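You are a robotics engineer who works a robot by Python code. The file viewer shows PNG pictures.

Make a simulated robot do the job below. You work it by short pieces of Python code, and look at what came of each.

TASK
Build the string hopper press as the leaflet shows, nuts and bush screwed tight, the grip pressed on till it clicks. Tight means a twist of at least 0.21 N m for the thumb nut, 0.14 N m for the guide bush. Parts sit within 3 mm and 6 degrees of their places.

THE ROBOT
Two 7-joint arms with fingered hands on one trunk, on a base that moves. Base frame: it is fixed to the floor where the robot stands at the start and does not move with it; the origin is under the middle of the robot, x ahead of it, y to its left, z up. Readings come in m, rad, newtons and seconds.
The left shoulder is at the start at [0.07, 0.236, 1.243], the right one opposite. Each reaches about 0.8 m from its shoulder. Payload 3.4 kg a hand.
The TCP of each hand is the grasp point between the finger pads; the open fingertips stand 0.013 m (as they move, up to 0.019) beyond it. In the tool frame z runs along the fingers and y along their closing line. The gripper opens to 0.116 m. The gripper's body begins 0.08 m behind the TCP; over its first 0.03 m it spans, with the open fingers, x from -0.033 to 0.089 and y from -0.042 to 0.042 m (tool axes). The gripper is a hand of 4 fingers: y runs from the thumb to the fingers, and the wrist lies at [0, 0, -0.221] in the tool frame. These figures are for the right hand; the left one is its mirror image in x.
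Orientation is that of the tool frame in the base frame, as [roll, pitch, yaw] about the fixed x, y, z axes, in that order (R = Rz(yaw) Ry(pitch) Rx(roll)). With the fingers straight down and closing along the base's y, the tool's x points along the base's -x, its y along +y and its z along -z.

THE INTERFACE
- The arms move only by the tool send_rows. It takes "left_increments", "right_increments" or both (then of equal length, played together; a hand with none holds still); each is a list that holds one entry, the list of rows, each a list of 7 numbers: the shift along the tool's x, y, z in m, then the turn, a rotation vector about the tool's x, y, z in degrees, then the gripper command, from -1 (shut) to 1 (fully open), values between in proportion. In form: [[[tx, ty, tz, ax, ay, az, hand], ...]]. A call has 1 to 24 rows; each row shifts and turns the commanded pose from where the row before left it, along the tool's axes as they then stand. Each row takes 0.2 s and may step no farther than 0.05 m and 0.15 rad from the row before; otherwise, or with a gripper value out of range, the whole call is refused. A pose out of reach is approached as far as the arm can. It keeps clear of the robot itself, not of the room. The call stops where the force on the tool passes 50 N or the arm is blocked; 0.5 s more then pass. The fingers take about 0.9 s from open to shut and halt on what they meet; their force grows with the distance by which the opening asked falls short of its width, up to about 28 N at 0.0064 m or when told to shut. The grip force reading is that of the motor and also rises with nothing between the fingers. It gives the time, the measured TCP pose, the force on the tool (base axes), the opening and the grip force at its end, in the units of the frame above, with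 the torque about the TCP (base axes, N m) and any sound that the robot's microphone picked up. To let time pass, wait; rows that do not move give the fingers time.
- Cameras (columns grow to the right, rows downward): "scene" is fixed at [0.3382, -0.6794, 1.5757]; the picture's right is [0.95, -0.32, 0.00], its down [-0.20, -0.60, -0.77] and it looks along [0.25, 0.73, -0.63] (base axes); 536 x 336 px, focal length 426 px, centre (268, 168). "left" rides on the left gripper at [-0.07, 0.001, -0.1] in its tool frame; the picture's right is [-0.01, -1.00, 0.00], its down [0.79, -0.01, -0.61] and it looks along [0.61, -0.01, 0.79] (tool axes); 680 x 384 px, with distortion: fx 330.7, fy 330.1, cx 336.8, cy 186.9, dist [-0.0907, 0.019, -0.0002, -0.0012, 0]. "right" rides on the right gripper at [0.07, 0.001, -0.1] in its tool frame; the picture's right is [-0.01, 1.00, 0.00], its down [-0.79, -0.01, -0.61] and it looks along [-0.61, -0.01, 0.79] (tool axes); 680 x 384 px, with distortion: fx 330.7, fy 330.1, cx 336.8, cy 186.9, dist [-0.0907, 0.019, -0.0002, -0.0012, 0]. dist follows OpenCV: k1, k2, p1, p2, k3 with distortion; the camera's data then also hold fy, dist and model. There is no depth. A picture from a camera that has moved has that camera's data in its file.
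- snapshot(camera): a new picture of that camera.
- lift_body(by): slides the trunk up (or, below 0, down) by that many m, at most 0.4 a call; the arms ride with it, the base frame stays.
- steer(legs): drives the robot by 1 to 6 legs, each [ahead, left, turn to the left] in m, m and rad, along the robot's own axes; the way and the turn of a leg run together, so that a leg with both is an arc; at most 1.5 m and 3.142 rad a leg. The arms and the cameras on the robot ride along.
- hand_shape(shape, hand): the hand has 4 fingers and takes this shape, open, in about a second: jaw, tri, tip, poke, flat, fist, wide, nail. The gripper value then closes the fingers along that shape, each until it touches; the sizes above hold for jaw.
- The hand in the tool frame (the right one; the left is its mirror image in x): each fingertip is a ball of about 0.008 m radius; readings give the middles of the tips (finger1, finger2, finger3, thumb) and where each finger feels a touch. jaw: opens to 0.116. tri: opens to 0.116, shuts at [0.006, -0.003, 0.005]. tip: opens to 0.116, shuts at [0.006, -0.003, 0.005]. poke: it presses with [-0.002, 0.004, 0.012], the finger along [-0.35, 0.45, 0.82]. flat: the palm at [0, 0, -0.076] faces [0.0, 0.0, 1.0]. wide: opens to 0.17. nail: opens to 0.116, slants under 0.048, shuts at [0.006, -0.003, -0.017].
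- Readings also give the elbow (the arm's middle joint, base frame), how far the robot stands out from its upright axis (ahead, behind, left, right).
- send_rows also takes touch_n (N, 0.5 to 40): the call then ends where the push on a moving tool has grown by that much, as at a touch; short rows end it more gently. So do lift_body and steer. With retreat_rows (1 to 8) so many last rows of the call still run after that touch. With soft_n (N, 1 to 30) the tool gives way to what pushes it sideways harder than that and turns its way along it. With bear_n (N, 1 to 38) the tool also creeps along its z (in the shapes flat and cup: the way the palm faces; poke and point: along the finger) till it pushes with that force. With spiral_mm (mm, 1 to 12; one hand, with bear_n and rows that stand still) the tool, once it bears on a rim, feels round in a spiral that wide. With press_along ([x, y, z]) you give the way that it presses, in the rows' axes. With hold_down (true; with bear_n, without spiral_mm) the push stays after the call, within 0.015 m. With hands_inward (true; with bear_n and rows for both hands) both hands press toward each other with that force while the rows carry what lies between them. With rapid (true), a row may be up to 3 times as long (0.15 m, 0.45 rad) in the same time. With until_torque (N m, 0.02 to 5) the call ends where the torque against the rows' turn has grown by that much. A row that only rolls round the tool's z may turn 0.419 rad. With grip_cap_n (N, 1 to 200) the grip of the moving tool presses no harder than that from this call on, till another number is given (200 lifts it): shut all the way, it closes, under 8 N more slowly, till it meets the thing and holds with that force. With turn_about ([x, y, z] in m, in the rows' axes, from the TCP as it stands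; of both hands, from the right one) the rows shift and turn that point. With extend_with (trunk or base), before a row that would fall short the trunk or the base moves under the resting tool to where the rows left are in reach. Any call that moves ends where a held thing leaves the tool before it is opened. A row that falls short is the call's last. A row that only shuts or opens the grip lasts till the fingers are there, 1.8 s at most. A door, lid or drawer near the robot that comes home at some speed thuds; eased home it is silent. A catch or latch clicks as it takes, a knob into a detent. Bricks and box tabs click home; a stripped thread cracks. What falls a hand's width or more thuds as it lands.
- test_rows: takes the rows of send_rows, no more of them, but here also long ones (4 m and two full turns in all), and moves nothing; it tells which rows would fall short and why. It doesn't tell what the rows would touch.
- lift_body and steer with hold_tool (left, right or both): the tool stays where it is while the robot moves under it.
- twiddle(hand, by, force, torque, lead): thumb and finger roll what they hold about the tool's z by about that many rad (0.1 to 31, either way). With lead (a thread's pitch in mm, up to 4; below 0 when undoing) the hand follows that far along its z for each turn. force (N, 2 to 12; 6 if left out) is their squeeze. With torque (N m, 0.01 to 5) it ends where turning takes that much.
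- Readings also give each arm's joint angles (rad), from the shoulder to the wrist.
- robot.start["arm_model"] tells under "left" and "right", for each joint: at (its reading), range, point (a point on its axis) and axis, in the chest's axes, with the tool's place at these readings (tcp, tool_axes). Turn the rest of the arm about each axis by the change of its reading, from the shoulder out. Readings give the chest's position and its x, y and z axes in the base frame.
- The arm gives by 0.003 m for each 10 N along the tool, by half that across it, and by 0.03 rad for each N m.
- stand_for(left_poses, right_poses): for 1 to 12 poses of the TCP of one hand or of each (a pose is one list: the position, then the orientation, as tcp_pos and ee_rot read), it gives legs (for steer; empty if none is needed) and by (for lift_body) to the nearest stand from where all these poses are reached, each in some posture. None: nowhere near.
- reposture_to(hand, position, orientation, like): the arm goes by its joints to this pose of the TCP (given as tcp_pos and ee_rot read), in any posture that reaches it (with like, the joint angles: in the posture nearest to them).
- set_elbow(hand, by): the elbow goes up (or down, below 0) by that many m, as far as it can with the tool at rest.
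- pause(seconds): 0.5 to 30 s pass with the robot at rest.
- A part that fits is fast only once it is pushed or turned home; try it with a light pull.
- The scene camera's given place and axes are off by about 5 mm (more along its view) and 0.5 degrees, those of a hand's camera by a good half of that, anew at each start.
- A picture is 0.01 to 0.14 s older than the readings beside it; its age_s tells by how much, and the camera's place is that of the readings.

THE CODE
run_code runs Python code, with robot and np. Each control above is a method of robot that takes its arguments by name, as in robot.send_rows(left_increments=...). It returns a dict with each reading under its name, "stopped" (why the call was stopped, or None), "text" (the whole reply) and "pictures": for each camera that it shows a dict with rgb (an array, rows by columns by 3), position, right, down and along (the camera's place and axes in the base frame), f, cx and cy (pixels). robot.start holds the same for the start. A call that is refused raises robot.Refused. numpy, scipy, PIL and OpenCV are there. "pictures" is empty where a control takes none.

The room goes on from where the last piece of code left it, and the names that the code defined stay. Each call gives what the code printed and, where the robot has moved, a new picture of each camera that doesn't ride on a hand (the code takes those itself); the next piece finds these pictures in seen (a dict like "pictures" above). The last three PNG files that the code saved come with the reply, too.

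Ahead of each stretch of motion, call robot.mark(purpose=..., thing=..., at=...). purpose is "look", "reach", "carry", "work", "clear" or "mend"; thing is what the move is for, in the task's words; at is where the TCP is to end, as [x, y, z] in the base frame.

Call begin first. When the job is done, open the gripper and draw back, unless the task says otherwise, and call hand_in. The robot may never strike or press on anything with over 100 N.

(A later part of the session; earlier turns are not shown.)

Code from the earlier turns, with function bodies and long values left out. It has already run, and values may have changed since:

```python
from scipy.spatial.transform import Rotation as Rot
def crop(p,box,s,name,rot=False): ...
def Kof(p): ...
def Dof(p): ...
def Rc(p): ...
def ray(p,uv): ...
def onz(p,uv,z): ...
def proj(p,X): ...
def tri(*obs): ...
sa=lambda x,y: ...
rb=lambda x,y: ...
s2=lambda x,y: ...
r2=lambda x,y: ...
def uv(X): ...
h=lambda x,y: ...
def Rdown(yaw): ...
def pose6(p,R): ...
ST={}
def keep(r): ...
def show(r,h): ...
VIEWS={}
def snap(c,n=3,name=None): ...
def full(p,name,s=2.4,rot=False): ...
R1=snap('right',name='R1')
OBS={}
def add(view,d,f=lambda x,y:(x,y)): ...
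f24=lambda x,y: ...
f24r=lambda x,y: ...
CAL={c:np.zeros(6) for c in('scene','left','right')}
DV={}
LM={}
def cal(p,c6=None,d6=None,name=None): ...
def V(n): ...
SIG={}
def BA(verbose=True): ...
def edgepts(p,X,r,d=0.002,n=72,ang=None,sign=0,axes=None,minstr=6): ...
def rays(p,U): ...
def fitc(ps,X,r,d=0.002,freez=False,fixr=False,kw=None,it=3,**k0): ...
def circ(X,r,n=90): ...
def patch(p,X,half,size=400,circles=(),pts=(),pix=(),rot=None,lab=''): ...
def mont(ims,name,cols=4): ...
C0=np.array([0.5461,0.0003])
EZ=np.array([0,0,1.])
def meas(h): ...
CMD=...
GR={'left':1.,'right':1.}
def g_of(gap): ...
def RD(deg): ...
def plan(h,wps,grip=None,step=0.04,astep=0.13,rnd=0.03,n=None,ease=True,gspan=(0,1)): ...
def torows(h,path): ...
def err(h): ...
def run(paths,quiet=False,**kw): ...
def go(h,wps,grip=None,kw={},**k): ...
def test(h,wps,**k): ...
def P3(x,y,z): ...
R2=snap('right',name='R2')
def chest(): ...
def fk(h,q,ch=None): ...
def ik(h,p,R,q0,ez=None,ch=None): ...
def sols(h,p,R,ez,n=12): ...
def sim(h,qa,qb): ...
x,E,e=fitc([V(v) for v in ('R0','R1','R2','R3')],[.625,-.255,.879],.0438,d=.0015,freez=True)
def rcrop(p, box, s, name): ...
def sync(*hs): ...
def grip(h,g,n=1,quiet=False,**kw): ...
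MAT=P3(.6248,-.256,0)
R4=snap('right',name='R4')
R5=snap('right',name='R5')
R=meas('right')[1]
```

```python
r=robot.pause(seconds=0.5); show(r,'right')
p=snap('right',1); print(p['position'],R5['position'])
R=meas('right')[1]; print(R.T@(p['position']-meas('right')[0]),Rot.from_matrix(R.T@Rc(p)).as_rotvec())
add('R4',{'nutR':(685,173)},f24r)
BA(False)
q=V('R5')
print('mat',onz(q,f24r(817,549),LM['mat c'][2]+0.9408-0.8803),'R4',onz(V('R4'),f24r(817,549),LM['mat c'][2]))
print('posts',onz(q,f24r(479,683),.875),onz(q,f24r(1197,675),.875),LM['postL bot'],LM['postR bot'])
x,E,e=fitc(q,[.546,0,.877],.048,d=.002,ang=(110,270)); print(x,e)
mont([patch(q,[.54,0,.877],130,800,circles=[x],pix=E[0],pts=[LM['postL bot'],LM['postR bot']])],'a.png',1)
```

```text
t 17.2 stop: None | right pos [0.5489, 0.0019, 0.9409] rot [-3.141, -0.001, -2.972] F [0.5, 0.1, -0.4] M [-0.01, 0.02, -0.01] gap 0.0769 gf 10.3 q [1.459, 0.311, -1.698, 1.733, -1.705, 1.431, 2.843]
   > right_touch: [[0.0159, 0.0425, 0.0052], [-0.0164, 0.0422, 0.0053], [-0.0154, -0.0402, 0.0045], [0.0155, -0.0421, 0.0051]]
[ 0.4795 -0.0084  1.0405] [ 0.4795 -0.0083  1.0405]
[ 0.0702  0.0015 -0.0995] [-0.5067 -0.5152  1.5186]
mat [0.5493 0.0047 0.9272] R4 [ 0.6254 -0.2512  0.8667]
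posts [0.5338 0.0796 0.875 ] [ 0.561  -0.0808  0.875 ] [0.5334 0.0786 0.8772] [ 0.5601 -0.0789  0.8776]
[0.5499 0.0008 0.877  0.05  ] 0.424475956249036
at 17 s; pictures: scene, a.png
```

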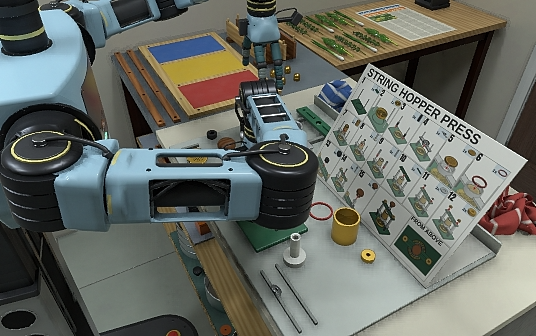

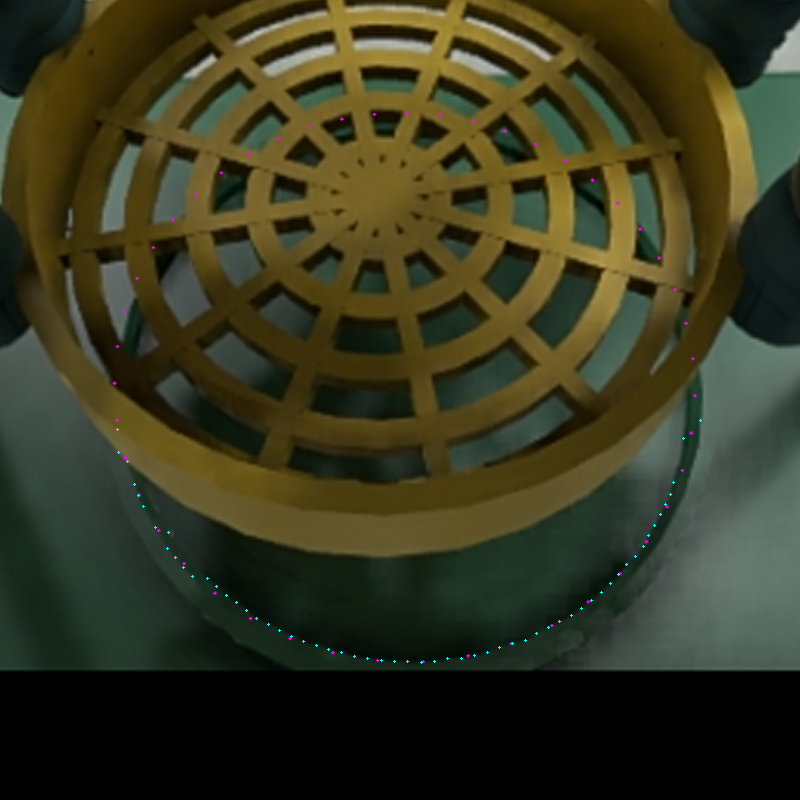

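```python
def rel(h,d,R=None): return (CMD[h][0]+np.array(d,float),R)
def down(h,d,touch=3,step=.004,g=None,**kw):
    n=int(np.ceil(abs(d)/step)); p,R=CMD[h]
    return run({h:[(p-EZ*d*(i+1)/n,R,GR[h] if g is None else g) for i in range(n)]},touch_n=touch,**kw)
sync('right')
r=go('right',[rel('right',(-.0021,-.005,-.02)),rel('right',(-.0021,-.005,-.040))])
r=down('right',.014,touch=3)
R6=snap('right',name='R6'); full(R6,'a.png',rot=True)
```

```text
t 18.4 stop: None | right pos [0.5452, -0.0021, 0.8994] rot [-3.139, -0.001, -2.972] F [-1.0, -0.2, -0.1] M [0.0, 0.0, 0.02] gap 0.0772 gf 9.3 q [1.395, 0.312, -1.752, 1.712, -1.777, 1.367, 2.841]
   > right_touch: [[0.0162, 0.0431, 0.0049], [-0.0155, 0.0421, 0.005], [-0.0159, -0.0393, 0.0044], [0.0161, -0.041, 0.0056]]
   > right joints allow a turn about the tool's z of: [0.175, -5.76]
   err mm,mrad [-1.6  1.  -1.5] [-2.  -0.3  0. ]
t 19.8 stop: stopped in row 4 (right hand): the force on the tool changed by as much as was asked; the commanded pose now lies on the row's line, as far along as the tool got | right pos [0.5453, -0.0031, 0.8931] rot [-3.141, -0.001, -2.972] F [0.7, -0.1, -0.7] M [0.04, 0.01, -0.03] gap 0.077 gf 10.5 q [1.384, 0.311, -1.759, 1.707, -1.787, 1.356, 2.84]
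   > right_touch: [[0.0164, 0.0429, 0.0043], [-0.016, 0.0424, 0.005], [-0.016, -0.0401, 0.0055], [0.0153, -0.0417, 0.0051]]
   > right joints allow a turn about the tool's z of: [0.175, -5.76]
   > stopped in row 4 (right hand): the force on the tool changed by as much as was asked; the commanded pose now lies on the row's line, as far along as the tool got
   err mm,mrad [-1.5  0.   6.2] [0. 0. 0.]
at 20 s; pictures: scene, a.png
```

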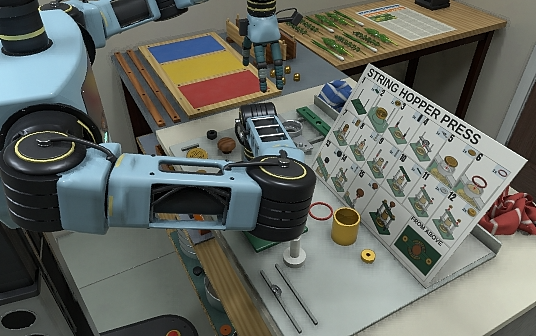

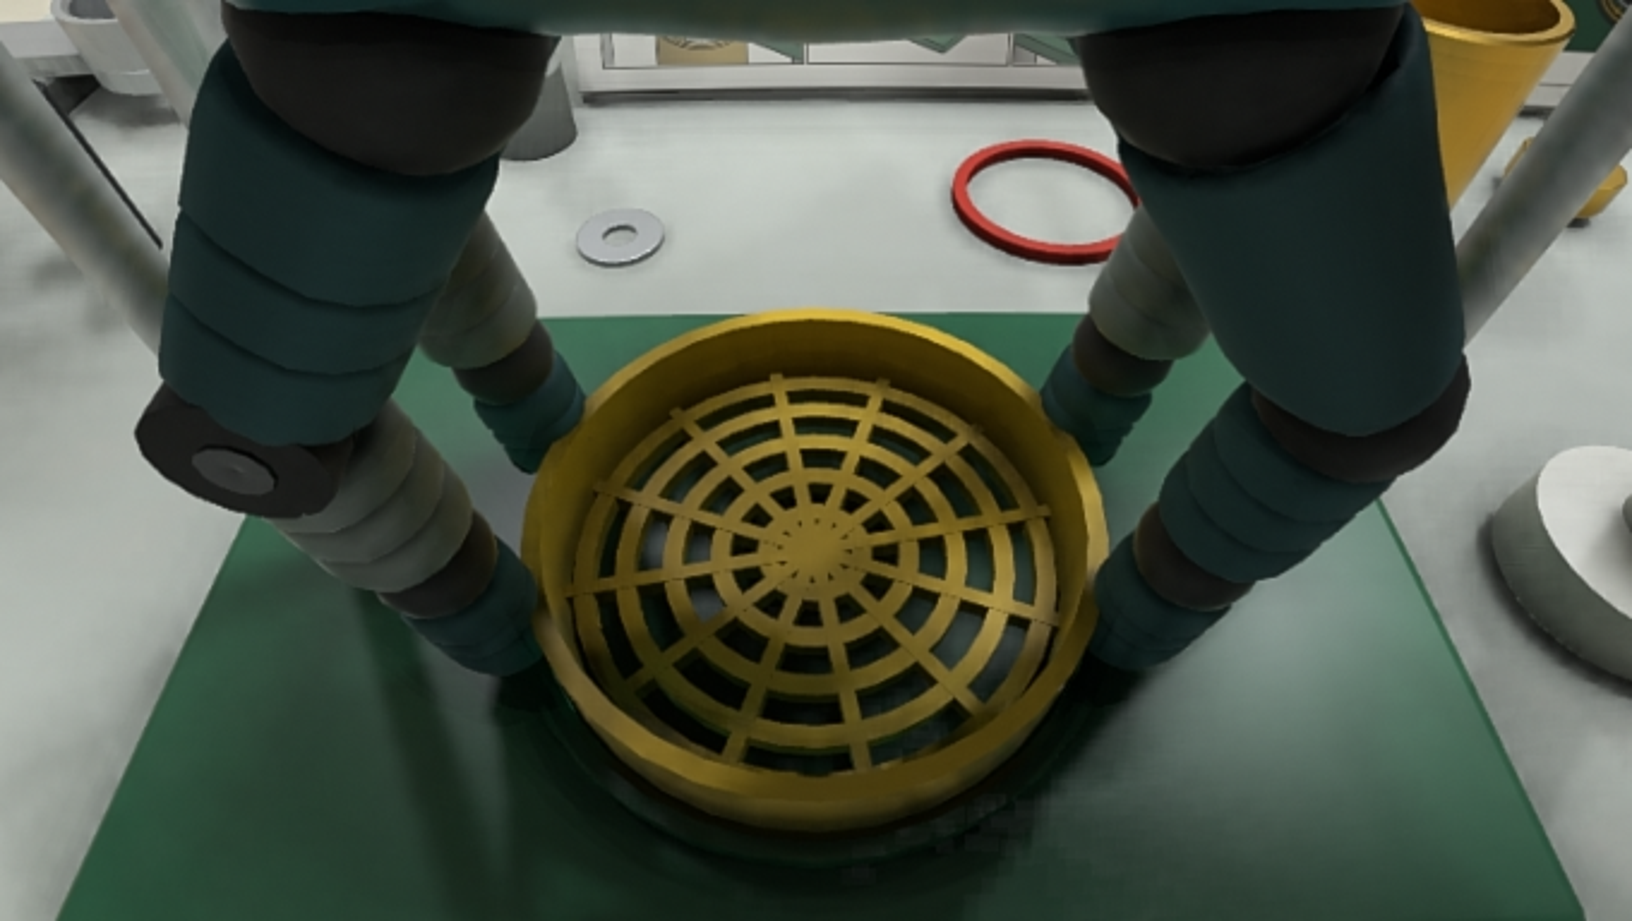

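```python
def tilt(R,deg,h='right'):  # lean the fingers away from the camera side
    return R@Rot.from_rotvec([0,np.radians(-deg if h=='right' else deg),0]).as_matrix()
PARK_R=(P3(.52,-.29,1.10),tilt(RD(60),15)); print(PARK_R[1])
CMD['right']=(CMD['right'][0],RD(0))
robot.mark(purpose='clear',thing='hopper mat (yellow sieve tray)',at=list(PARK_R[0]))
r=grip('right',g_of(.095),quiet=True)
p=CMD['right'][0]
r=go('right',[(P3(p[0],p[1],1.10),RD(0)),(P3(.54,-.12,1.11),RD(20)),PARK_R],grip=1,gspan=(.45,.9),step=.045,rnd=.03)
robot.mark(purpose='reach',thing='black spacer',at=[0.604,0.326,0.91])
r=robot.hand_shape(shape='tri',hand='left'); show(r,'left'); print(r['left_fingertips'])
R7=snap('right',name='R7'); full(R7,'a.png',rot=True); L2=snap('left',name='L2'); full(L2,'b.png')
```

```text
[[-0.3351 -0.9379  0.0898]
 [-0.9059  0.3469  0.2427]
 [-0.2588  0.     -0.9659]]
t 24.3 stop: None | right pos [0.5191, -0.2926, 1.1015] rot [-3.138, 0.263, -1.926] F [-0.1, 0.4, 0.1] M [0.02, -0.03, 0.03] gap 0.1156 gf 0.0 q [1.489, 1.545, -1.234, 2.203, -1.29, 1.55, 1.042]
   > right joints allow a turn about the tool's z of: [1.92, -4.014]
   err mm,mrad [-0.9 -2.6  1.5] [-0.1 -3.7 -1.8]
t 25.2 stop: None | left pos [0.6073, 0.1627, 1.1304] rot [3.14, -0.002, -3.141] F [-0.5, -0.2, 0.2] M [-0.02, -0.01, 0.0] gap 0.1159 gf 0.0 q [1.511, 0.696, -1.162, 1.74, -1.555, 1.943, -0.536]
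[[-0.0185, 0.0658, 0.0042], [0.0191, 0.0653, 0.0052], [0.0191, -0.0665, 0.0046], [-0.0189, -0.0666, 0.0058]]
at 25 s; pictures: scene, a.png, b.png
```

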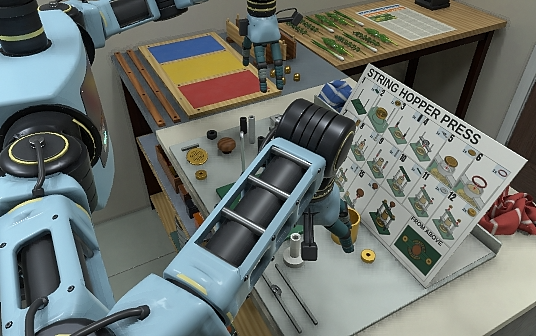

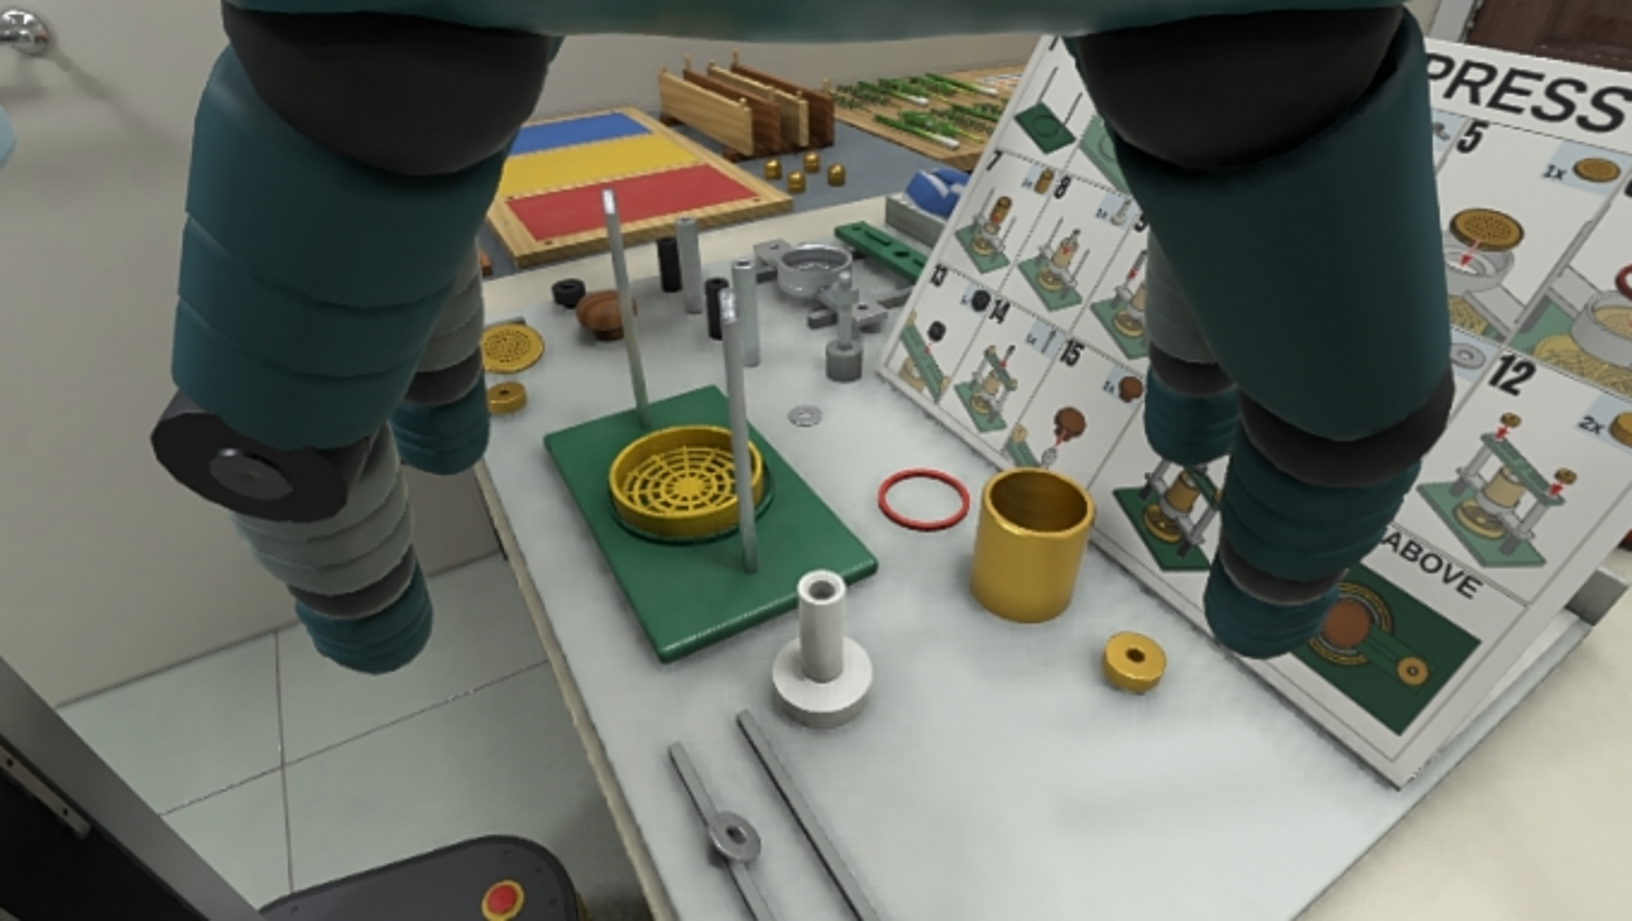

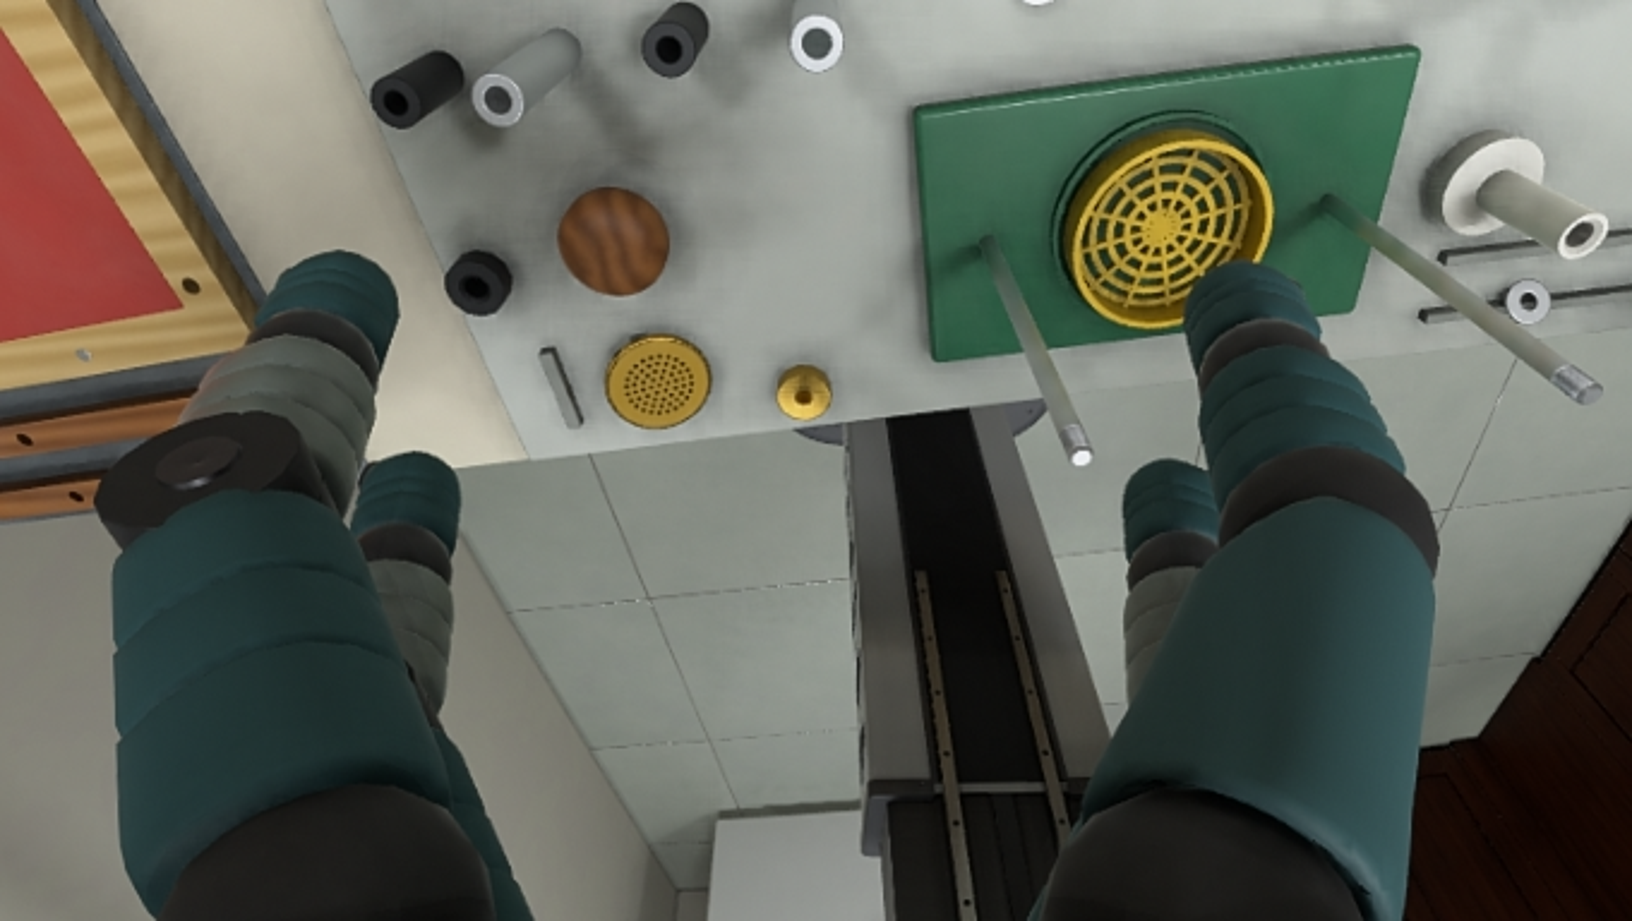

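```python
add('R7',{'postR top':(727,291),'postL top':(607,191),'piston top':(821,586),'barrel top':(1037,500),'nutR':(1135,656),'ring':(923,498),'washer1':(733,834),'washer2':(804,415),'long1':(685,221),'long2':(743,263),'blk1':(667,240),'cradle hole':(772,246),'base BR':(876,566),'base FR':(664,655),'base FL':(545,438),'base BL':(712,386),'postR bot':(749,569),'nutL':(505,390),'disc':(513,347),'mat2':(688,487),'bush':(568,285)},f24r)
add('L2',{'postR top':(1592,397),'postL top':(1081,457),'piston top':(1583,235),'washer1':(1528,301),'blk1':(396,101),'long1':(497,101),'blk2':(668,48),'long2':(816,43),'bush':(477,287),'nutL':(804,396),'disc':(659,383),'base BL':(917,109),'base BR':(1417,48),'base FL':(936,358),'postL bot':(987,242),'postR bot':(1328,202),'mat2':(1159,228)},f24)
add('R6',{'washer2':(619,235),'mat2':(816,548)},f24r); add('S0',{'washer2':(985,885)},s2)
add('R5',{'postR bot':(1197,675),'postL bot':(479,683)},f24r)
for k in list(OBS):
    if 'bot' in k[1] or 'base' in k[1]: SIG[k]=1.0
BA()
for k in LM: print(k,LM[k],uv(LM[k]))
```

```text
L0 rms 0.33 []
L1 rms 0.22 []
L2 rms 0.28 []
R0 rms 0.32 [('base FL', [0.1, -1.0])]
R1 rms 0.39 [('postL bot', [-0.9, -1.1])]
R2 rms 0.11 []
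R3 rms 1.17 [('postR bot', [-1.4, -2.8])]
R4 rms 0.09 []
R5 rms 0.33 []
R6 rms 0.07 []
R7 rms 0.54 [('base BR', [0.0, 1.6]), ('base FL', [-0.6, 0.9]), ('base BL', [-1.0, 0.3]), ('disc', [2.0, -0.1])]
S0 rms 0.31 []
{'scene': array([-4.5584,  1.4094,  6.2129, -1.6401,  4.7051,  2.1235]), 'left': array([ 3.989 , -1.8377, -0.763 , -5.5197, -3.7178, -2.2582]), 'right': array([ 0.5249,  0.2575, -3.3788, -0.7712, -2.957 ,  5.4763])}
bar hole [0.8029 0.3466 0.8875] [0.3115 0.2981]
barrel top [ 0.6963 -0.1341  0.9264] [ 0.1254 -0.1578]
base BL [0.5914 0.1155 0.8763] [0.0641 0.106 ]
base BR [ 0.626  -0.0977  0.8754] [ 0.0623 -0.1101]
base FL [0.4677 0.0947 0.8763] [-0.0614  0.1062]
base FR [ 0.5019 -0.1195  0.8765] [-0.0637 -0.1106]
blk1 [0.6043 0.3219 0.9125] [0.1116 0.3072]
blk2 [0.6221 0.2135 0.9125] [0.1108 0.1974]
bush [0.5104 0.3208 0.8848] [0.0188 0.3219]
cradle hole [0.7094 0.3351 0.8864] [0.2174 0.3025]
disc [0.4499 0.24   0.8749] [-0.0544  0.2524]
long1 [0.6125 0.2678 0.9481] [0.1105 0.2525]
long2 [0.6307 0.159  0.9481] [0.1101 0.1421]
mat c [ 0.624  -0.2563  0.8672] [ 0.0336 -0.266 ]
nutL [0.4442 0.1628 0.8785] [-0.073   0.1773]
nutR [ 0.7156 -0.206   0.8786] [ 0.1323 -0.2319]
piston top [ 0.5703 -0.1594  0.9355] [-0.003  -0.1615]
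postL bot [0.5326 0.0774 0.8771] [-0.0003  0.0782]
postL top [0.5324 0.0768 1.0402] [-0.0007  0.0777]
postR bot [ 0.5589 -0.0803  0.8781] [-0.0009 -0.0817]
postR top [ 0.5589 -0.0807  1.0406] [-0.001 -0.082]
ring [ 0.6805 -0.0483  0.8669] [ 0.1243 -0.0706]
washer1 [ 0.5087 -0.2192  0.8726] [-0.0739 -0.21  ]
mat2 [ 0.544  -0.0017  0.8816] [-0.0024 -0.0016]
washer2 [0.645  0.0693 0.8652] [0.1091 0.0513]
at 25 s; pictures: none, as the robot has not moved
```

```python
def XY(p,z): return P3(p[0],p[1],z)
def tcp_for(X,R,off): return np.array(X)-R@np.array(off,float)
sync('left')
OFFL=P3(-.006,-.003,0)
Rg=RD(-90); pg=tcp_for(XY(LM['blk1'],.975),Rg,OFFL)
test('left',[(pg,Rg),(XY(pg,.91),Rg),(XY(LM['postL top'],1.12),RD(-170)),(XY(LM['postL top'],.975),RD(-170))])
r=go('left',[(XY(pg,1.04),Rg),(pg,None)],grip=g_of(.046),astep=.14); print(r['left_fingertips'])
L3=snap('left',name='L3'); full(L3,'a.png',rot=True)
```

```text
every row is in reach
left fingertips at the last pose, as now bent (base frame): [[0.537, 0.009, 0.969], [0.573, 0.022, 0.969], [0.528, 0.146, 0.969], [0.493, 0.134, 0.969]]
t 29.4 stop: None | left pos [0.6061, 0.3303, 0.9751] rot [-3.141, -0.003, 1.746] F [-0.7, 0.3, -1.2] M [0.01, 0.0, 0.01] gap 0.0458 gf 0.1 q [1.309, 1.175, -1.396, 1.787, -1.686, 1.527, -2.363]
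   > left joints allow a turn about the tool's z of: [0.524, -5.236]
   err mm,mrad [-0.2  2.   0.1] [2.9 1.1 5.9]
[[-0.0191, 0.0308, 0.0051], [0.019, 0.0307, 0.0034], [0.0198, -0.0314, 0.0056], [-0.019, -0.031, 0.0042]]
at 29 s; pictures: scene, a.png
```

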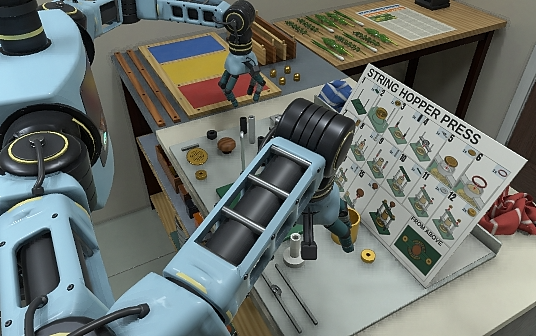

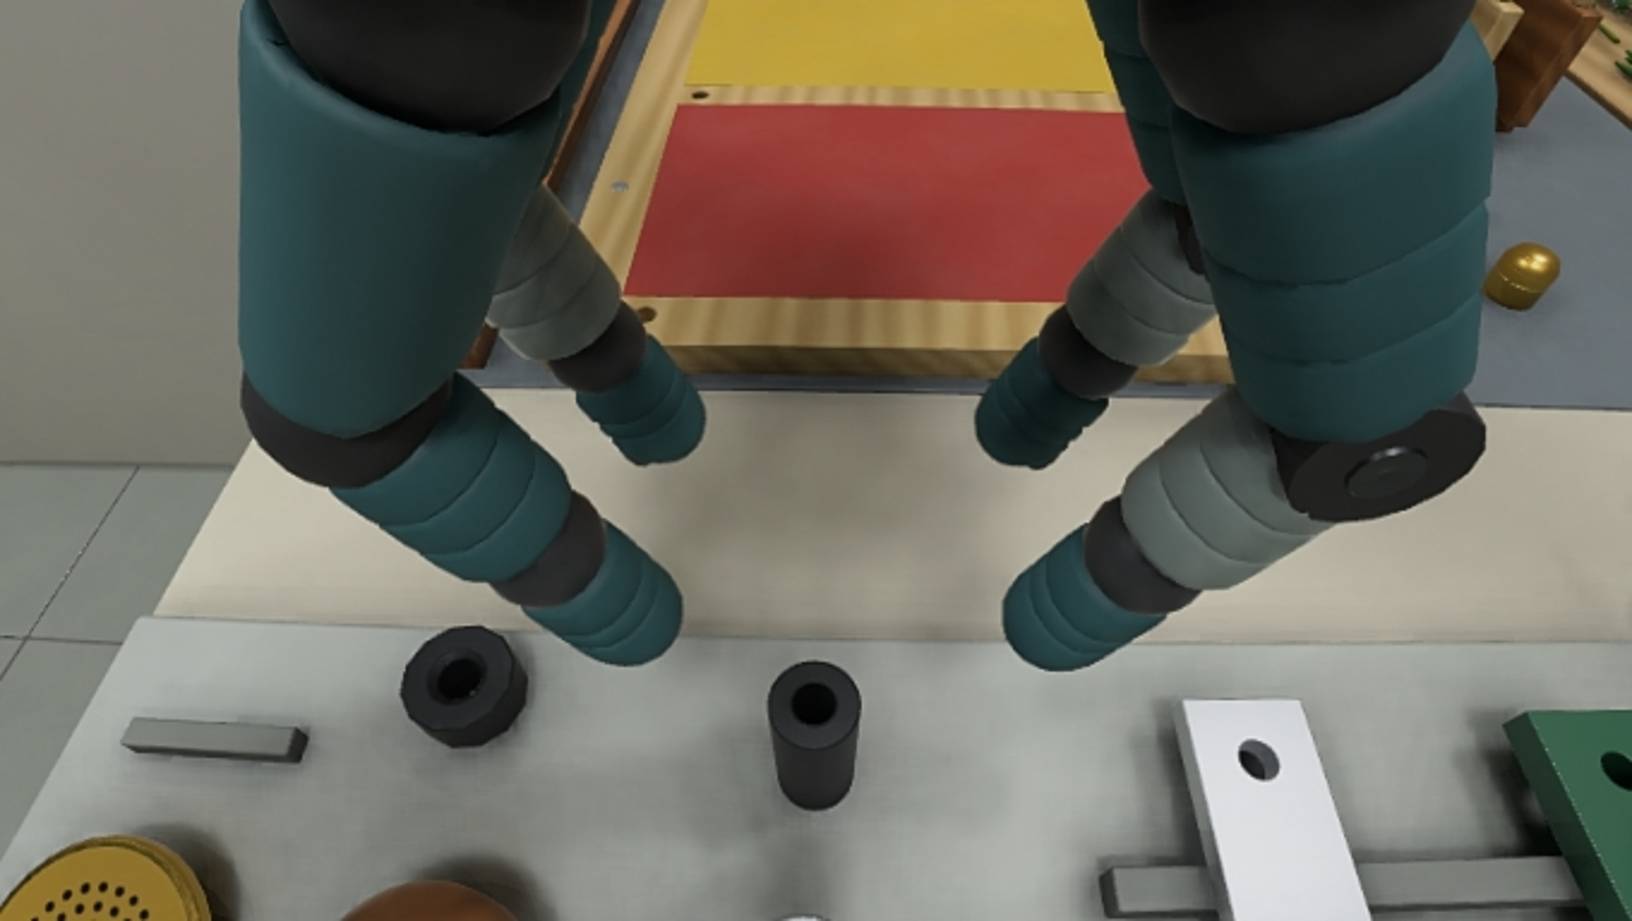

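```python
add('L3',{'blk1':(814,704),'bush':(459,677),'cradle hole':(1258,759),'bar hole':(1621,771)},f24r)
BA()
for k in('blk1','blk2','long1','postL top','postR top','bush'): print(k,LM[k])
q=V('L3')
print('outer',fitc(q,LM['blk1'],.009,d=.0015,ang=(10,190))[0],'inner',fitc(q,LM['blk1'],.0045,d=.0015)[0])
pg=tcp_for(XY(LM['blk1'],.94),Rg,OFFL)
CMD['left']=(meas('left')[0],Rg)
r=go('left',[(pg,Rg)],grip=g_of(.032)); print(r['left_fingertips'])
L4=snap('left',name='L4'); full(L4,'a.png',rot=True)
```

```text
L0 rms 0.35 []
L1 rms 0.25 []
L2 rms 0.30 []
L3 rms 0.21 []
R0 rms 0.33 [('base FL', [0.1, -1.0])]
R1 rms 0.40 [('postL bot', [-0.9, -1.2])]
R2 rms 0.11 []
R3 rms 1.16 [('postR bot', [-1.3, -2.8])]
R4 rms 0.08 []
R5 rms 0.32 []
R6 rms 0.08 []
R7 rms 0.55 [('base BR', [0.1, 1.6]), ('base FL', [-0.6, 1.0]), ('disc', [2.0, -0.1])]
S0 rms 0.31 []
{'scene': array([-4.7692,  1.5492,  6.0783, -1.5293,  4.4957,  1.4845]), 'left': array([ 3.2354, -1.9428,  0.0885, -6.1266, -1.685 , -2.8263]), 'right': array([ 0.6966, -0.0579, -3.4274, -1.1544, -2.6731,  5.169 ])}
blk1 [0.6034 0.3214 0.9128]
blk2 [0.6215 0.2136 0.9128]
long1 [0.6119 0.2678 0.9481]
postL top [0.532  0.0771 1.0399]
postR top [ 0.5587 -0.0804  1.0403]
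bush [0.5097 0.3211 0.8844]
outer [0.6033 0.3211 0.9128 0.01  ] inner [0.6033 0.3213 0.9128 0.0047]
t 30.5 stop: None | left pos [0.6032, 0.3259, 0.94] rot [-3.141, -0.003, 1.746] F [-0.3, 0.0, 0.8] M [0.02, -0.01, 0.04] gap 0.031 gf 0.1 q [1.246, 1.154, -1.426, 1.768, -1.733, 1.447, -2.354]
   > left joints allow a turn about the tool's z of: [0.524, -5.411]
   err mm,mrad [-2.2 -1.9  0. ] [2.9 1.1 5.9]
[[-0.0193, 0.0227, 0.0038], [0.0191, 0.0233, 0.0042], [0.0189, -0.0228, 0.0043], [-0.0187, -0.0244, 0.0048]]
at 31 s; pictures: scene, a.png
```

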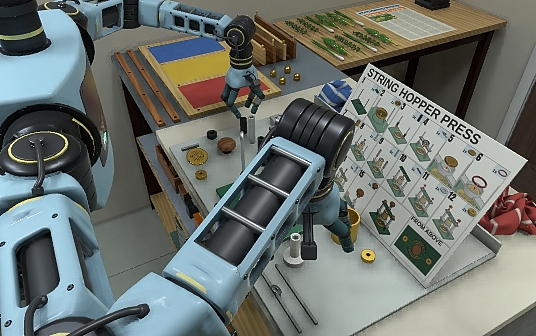

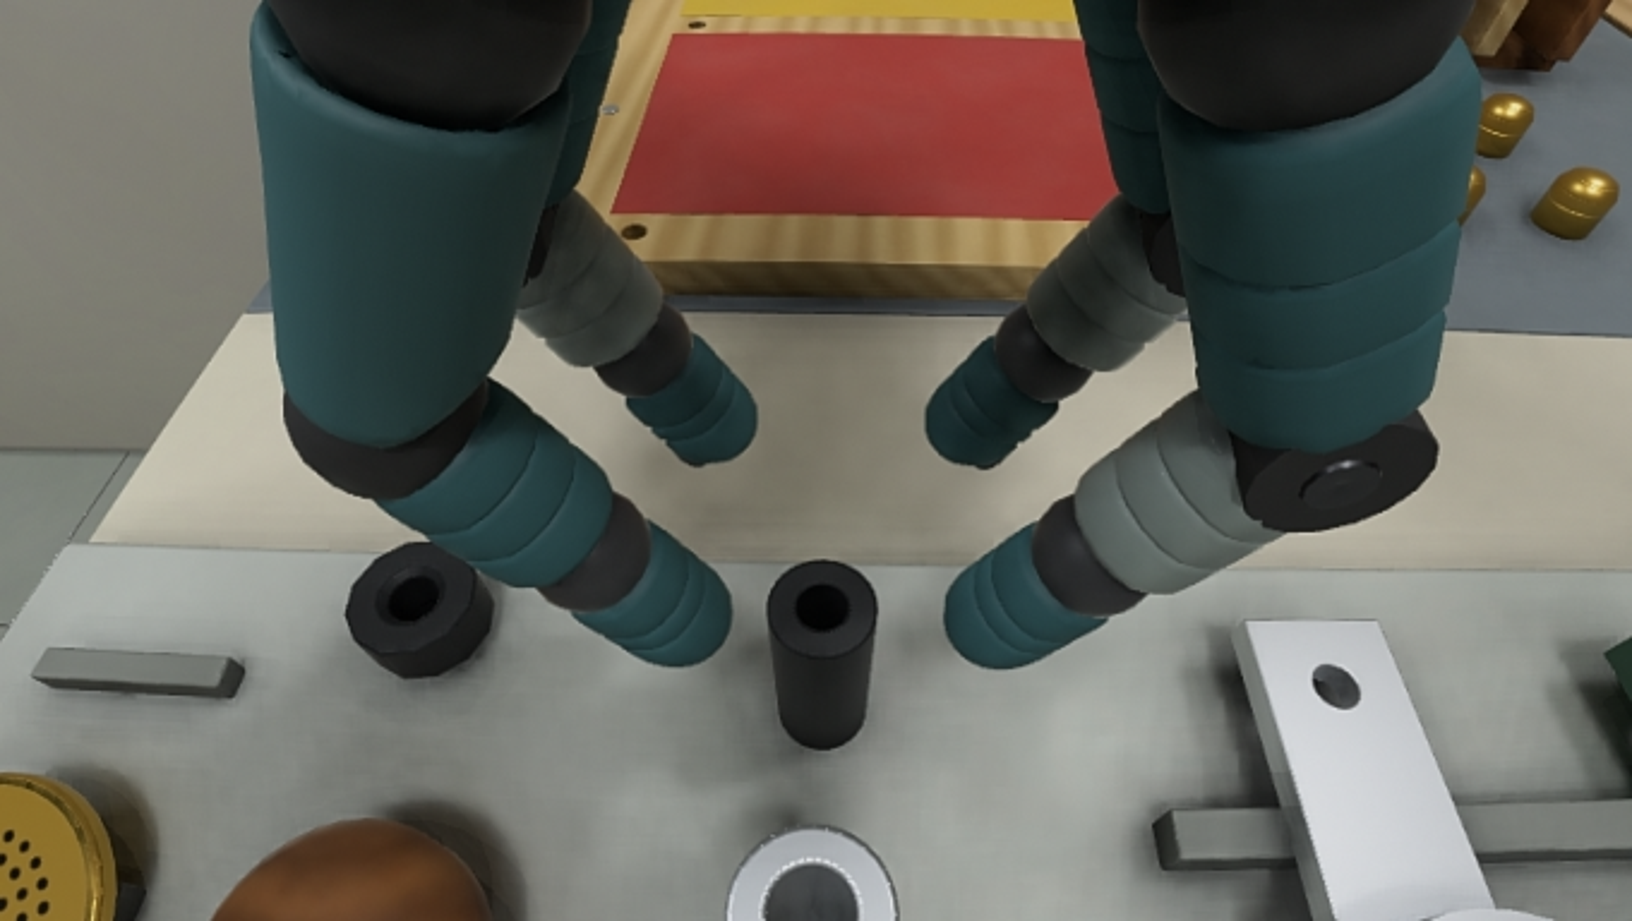

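```python
print(ST['left_shape'])
add('L4',{'blk1':(822,606),'bush':(413,598),'cradle hole':(1336,686)},f24r); BA(False)
def cam2tool(name,X,h):  # world point (in the view's calibrated frame) -> tool frame
    p=VIEWS[name]; q=V(name); Y=(np.array(X)-q['position'])@Rc(q); c=CAL[p['cam']]
    Y=Rot.from_rotvec(c[3:]).as_matrix()@Y+c[:3]; return HE[h][0]+HE[h][1]@Y
def mk(r,d,a):
    M=np.stack([r,d,a],1); U,_,W=np.linalg.svd(M); return U@W
HE={'right':(P3(.0698,.0013,-.0995),Rot.from_rotvec([-.5078,-.5137,1.519]).as_matrix())}
Mx=np.diag([-1.,1,1]); HE['left']=(Mx@HE['right'][0],None)
Rl=meas('left')[1]; print(Rl.T@(L4['position']-meas('left')[0]),Rl.T@Rc(L4),Rot.from_matrix(Rl.T@Rc(L4)).as_rotvec())
for nm,pp,rr in [('L0',[0.4677,0.1627,1.13],[-3.141,-0.001,3.142]),('L1',[0.61,0.1633,1.1274],[3.14,-0.003,-3.141]),('L2',[0.6073,0.1627,1.1304],[3.14,-0.002,-3.141]),('L3',[0.6061,0.3303,0.9751],[-3.141,-0.003,1.746])]:
    R=Rot.from_euler('xyz',rr).as_matrix(); print(nm,R.T@(VIEWS[nm]['position']-pp),Rot.from_matrix(R.T@Rc(VIEWS[nm])).as_rotvec())
print(LM['blk1'],DV['L4'],DV['L3'])
```

```text
tri
[-0.0701  0.0026 -0.1012] [[-0.0076  0.7949  0.6067]
 [-1.     -0.0061 -0.0046]
 [-0.     -0.6067  0.7949]] [-0.5089  0.5128 -1.5172]
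L0 [-0.0694  0.0022 -0.0994] [-0.509   0.5124 -1.5191]
L1 [-0.0703  0.0026 -0.1012] [-0.5071  0.5163 -1.5196]
L2 [-0.0714  0.0013 -0.099 ] [-0.5082  0.5159 -1.5196]
L3 [-0.0701  0.0002 -0.1015] [-0.511   0.5105 -1.5168]
[0.6034 0.3214 0.913 ] [ 0.0001 -0.     -0.0004  0.      0.0001  0.0001] [ 0.0001 -0.0001  0.0001 -0.0002  0.      0.0003]
at 31 s; pictures: none, as the robot has not moved
```

```python
HE['left']=(P3(-.070,.0014,-.100),Rot.from_rotvec([-.5085,.5137,-1.5188]).as_matrix())
HE['right']=(P3(.070,.0014,-.100),Rot.from_rotvec([-.5080,-.5137,1.5188]).as_matrix())
def toolcam(p,c6=None):
    h=p['cam']; q=dict(p); t,R=HE[h]; q.update(position=t,right=R[:,0],down=R[:,1],along=R[:,2]); return cal(q,c6,np.zeros(6))
def tcp_of(name):
    p=VIEWS[name]; q=cal(p,np.zeros(6),DV.get(name,np.zeros(6))); t,Rh=HE[p['cam']]; R=Rc(q)@Rh.T
    return q['position']-R@t,R
def ballpts(q,c,r=.008):
    d=np.array(c)-q['position']; d/=np.linalg.norm(d); a=np.cross(d,[0,1,0]); a/=np.linalg.norm(a); b=np.cross(d,a)
    t=np.linspace(0,2*np.pi,40); return proj(q,np.array(c)+r*(np.cos(t)[:,None]*a+np.sin(t)[:,None]*b))
ims=[]
for p,y in((L4,.0235),(L3,.031),(R2,.059)):
    q=toolcam(p); px=np.vstack([ballpts(q,[sx*.019,sy*y,.0048]) for sx in(1,-1) for sy in(1,-1)])
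    ims.append(patch(q,[0,0,.005],110 if y<.04 else 210,800,pix=px,rot=True))
mont(ims[:2],'a.png',2); mont(ims[2:],'b.png',1)
print(tcp_of('L3')[0],tcp_of('L4')[0])
```

```text
[0.6054 0.33   0.9767] [0.6047 0.326  0.9408]
at 31 s; pictures: a.png, b.png
```

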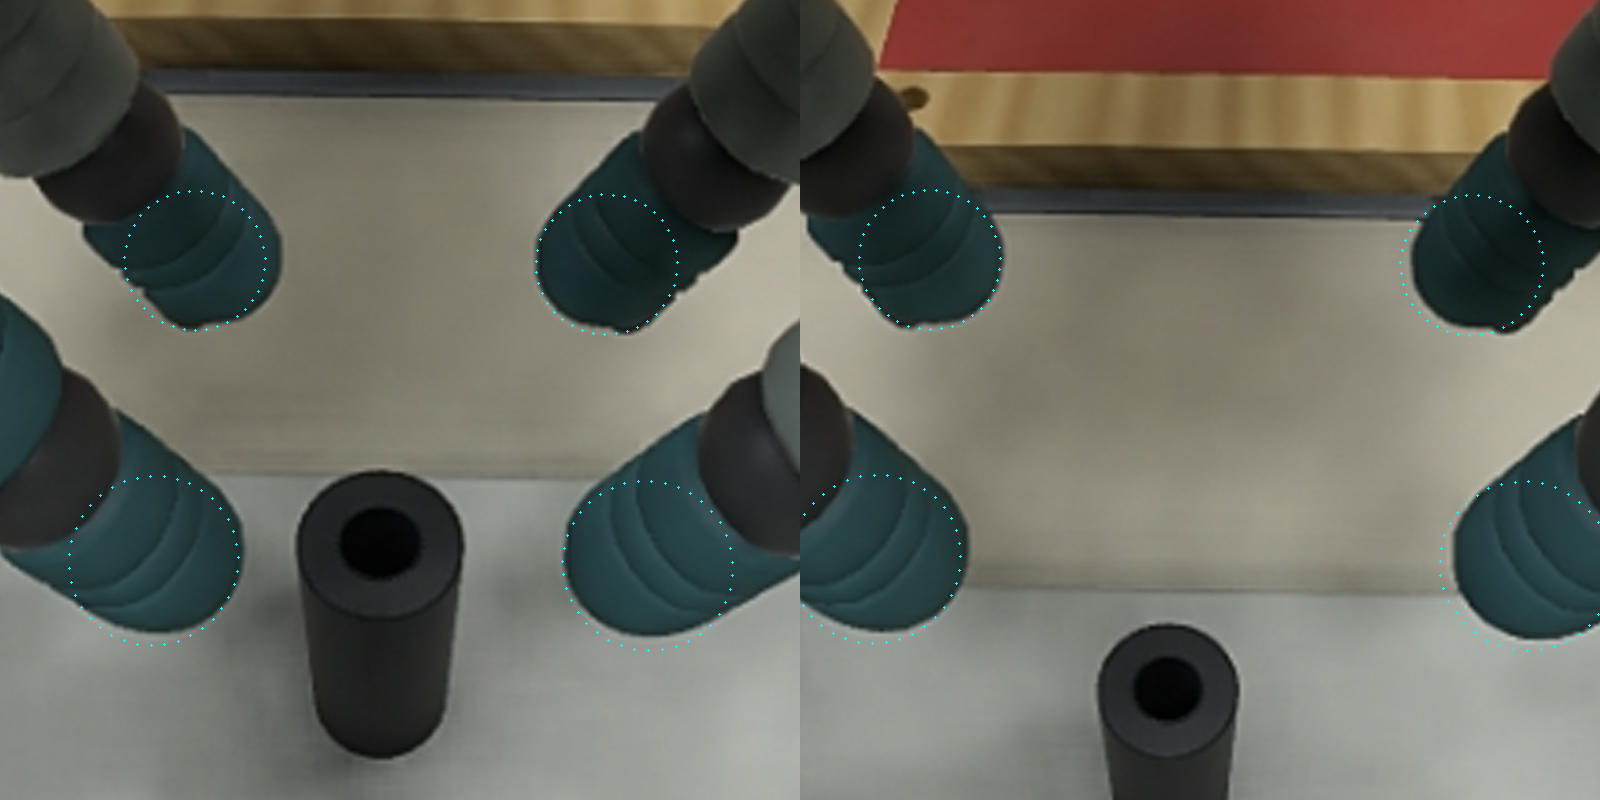

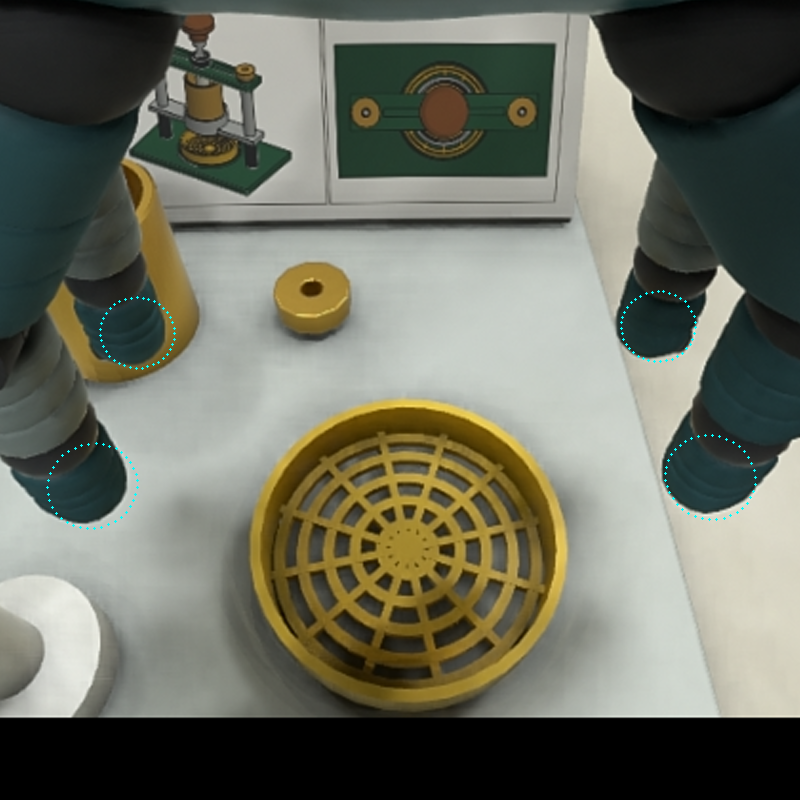

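```python
PIN={'left':P3(-.019,.0004,.0045),'right':P3(.019,.001,.0045)}
def csync(name,h,R=None):
    p,Rm=tcp_of(name); CMD[h]=(p,Rm if R is None else R)
csync('L4','left',Rg)
pg=tcp_for(XY(LM['blk1'],.9075),Rg,PIN['left']); print(pg)
robot.mark(purpose='reach',thing='black spacer',at=list(pg))
r=go('left',[(XY(pg,.928),Rg),(pg,Rg)],rnd=.008,step=.02)
r=grip('left',-1,grip_cap_n=8)
L5=snap('left',name='L5'); full(L5,'a.png',rot=True); print(tcp_of('L5')[0])
```

```text
[0.5998 0.34   0.912 ]
t 31.8 stop: None | left pos [0.6009, 0.3411, 0.9106] rot [-3.141, -0.003, 1.746] F [0.1, 0.3, -0.5] M [-0.01, 0.0, -0.01] gap 0.0314 gf 0.1 q [1.237, 1.175, -1.501, 1.74, -1.742, 1.36, -2.391]
   > left joints allow a turn about the tool's z of: [0.524, -5.411]
   err mm,mrad [ 1.1  1.1 -1.4] [2.9 1.1 5.9]
t 33.3 stop: None | left pos [0.6012, 0.3413, 0.9102] rot [-3.141, -0.003, 1.746] F [-0.1, -0.1, 0.3] M [0.02, -0.02, 0.0] gap 0.0111 gf 5.5 q [1.237, 1.175, -1.501, 1.738, -1.742, 1.358, -2.391]
   > left joints allow a turn about the tool's z of: [0.524, -5.411]
   err mm,mrad [ 1.4  1.3 -1.8] [2.9 1.1 5.9]
   tips [[-0.0197, 0.0166, 0.0044], [0.019, 0.007, 0.0047], [0.0182, -0.007, 0.005], [-0.0191, -0.0169, 0.0046]]
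[0.5992 0.3426 0.9113]
at 33 s; pictures: scene, a.png
```

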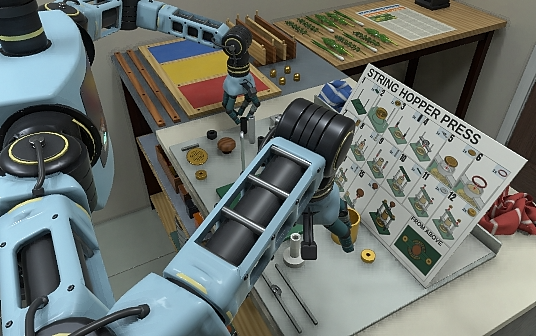

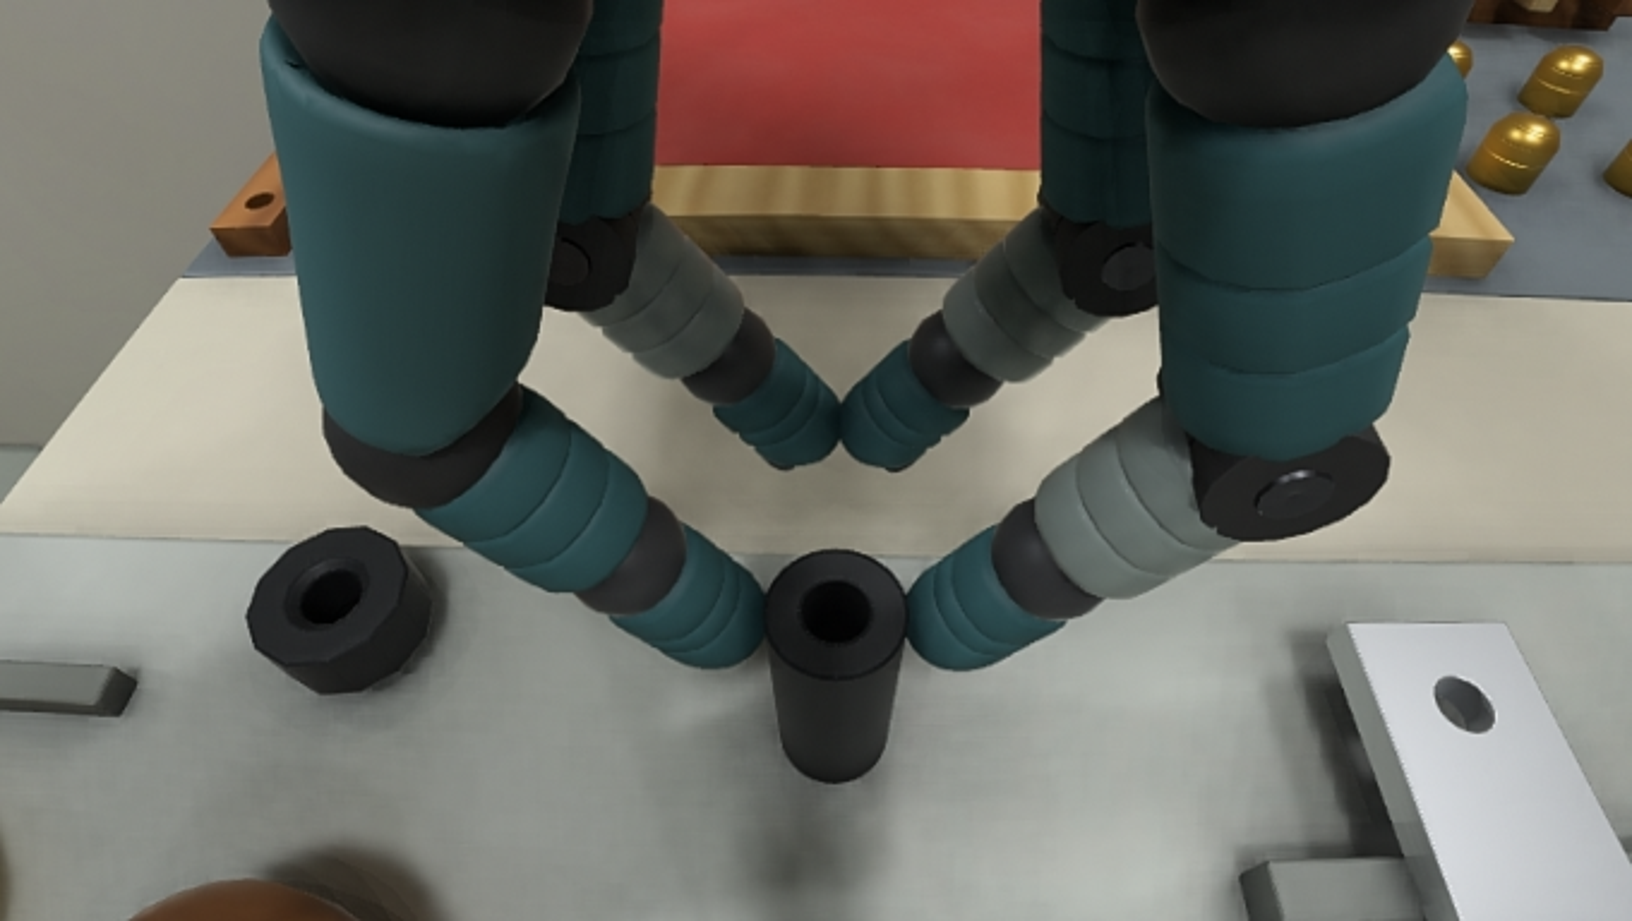

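```python
add('L5',{'bush':(330,595),'cradle hole':(1464,703)},f24r); BA(False)
q=V('L5'); X=onz(q,f24r(835,611),LM['blk1'][2]); print(X,LM['blk1'],cam2tool('L5',X,'left'))
xb,E,e=fitc(q,XY(X,.8635),.010,d=.0015,ang=(220,340),fixr=True); print(xb,e)
held=cam2tool('L5',X,'left')
csync('L5','left',Rg)
Rp=RD(0); ph=tcp_for(LM['postR top']+EZ*(.03+.049),Rp,held); print(ph)
robot.mark(purpose='carry',thing='black spacer',at=list(XY(ph,.97)))
p=CMD['left'][0]
r=go('left',[(XY(p,1.02),Rg),(P3(.59,.24,1.13),RD(-65)),(ph+EZ*.015,Rp),(ph,Rp)],step=.042,rnd=.03)
L6=snap('left',name='L6'); full(L6,'a.png',rot=True); R8=snap('right',name='R8'); full(R8,'b.png',rot=True); print(tcp_of('L6')[0])
```

```text
[0.6039 0.3213 0.9127] [0.6034 0.3218 0.9127] [-0.0208  0.0002 -0.0014]
[0.6041 0.3223 0.8635 0.01  ] 0.05663140269079615
[ 0.5383 -0.0838  1.1177]
t 37.9 stop: None | left pos [0.537, -0.0842, 1.1162] rot [-3.136, 0.003, -2.974] F [-0.5, 0.8, -1.2] M [0.01, 0.02, 0.01] gap 0.011 gf 8.0 q [1.751, 0.028, -1.463, 1.491, -1.403, 1.689, 0.077]
   > left_touch: [[-0.0198, 0.0081, 0.0038], -, -, [-0.0204, -0.0101, 0.0038]]
   > left joints allow a turn about the tool's z of: [2.967, -2.967]
   err mm,mrad [-1.3 -0.4 -1.5] [-5.  -3.9 -1.7]
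[ 0.5376 -0.0841  1.1165]
at 38 s; pictures: scene, a.png, b.png
```

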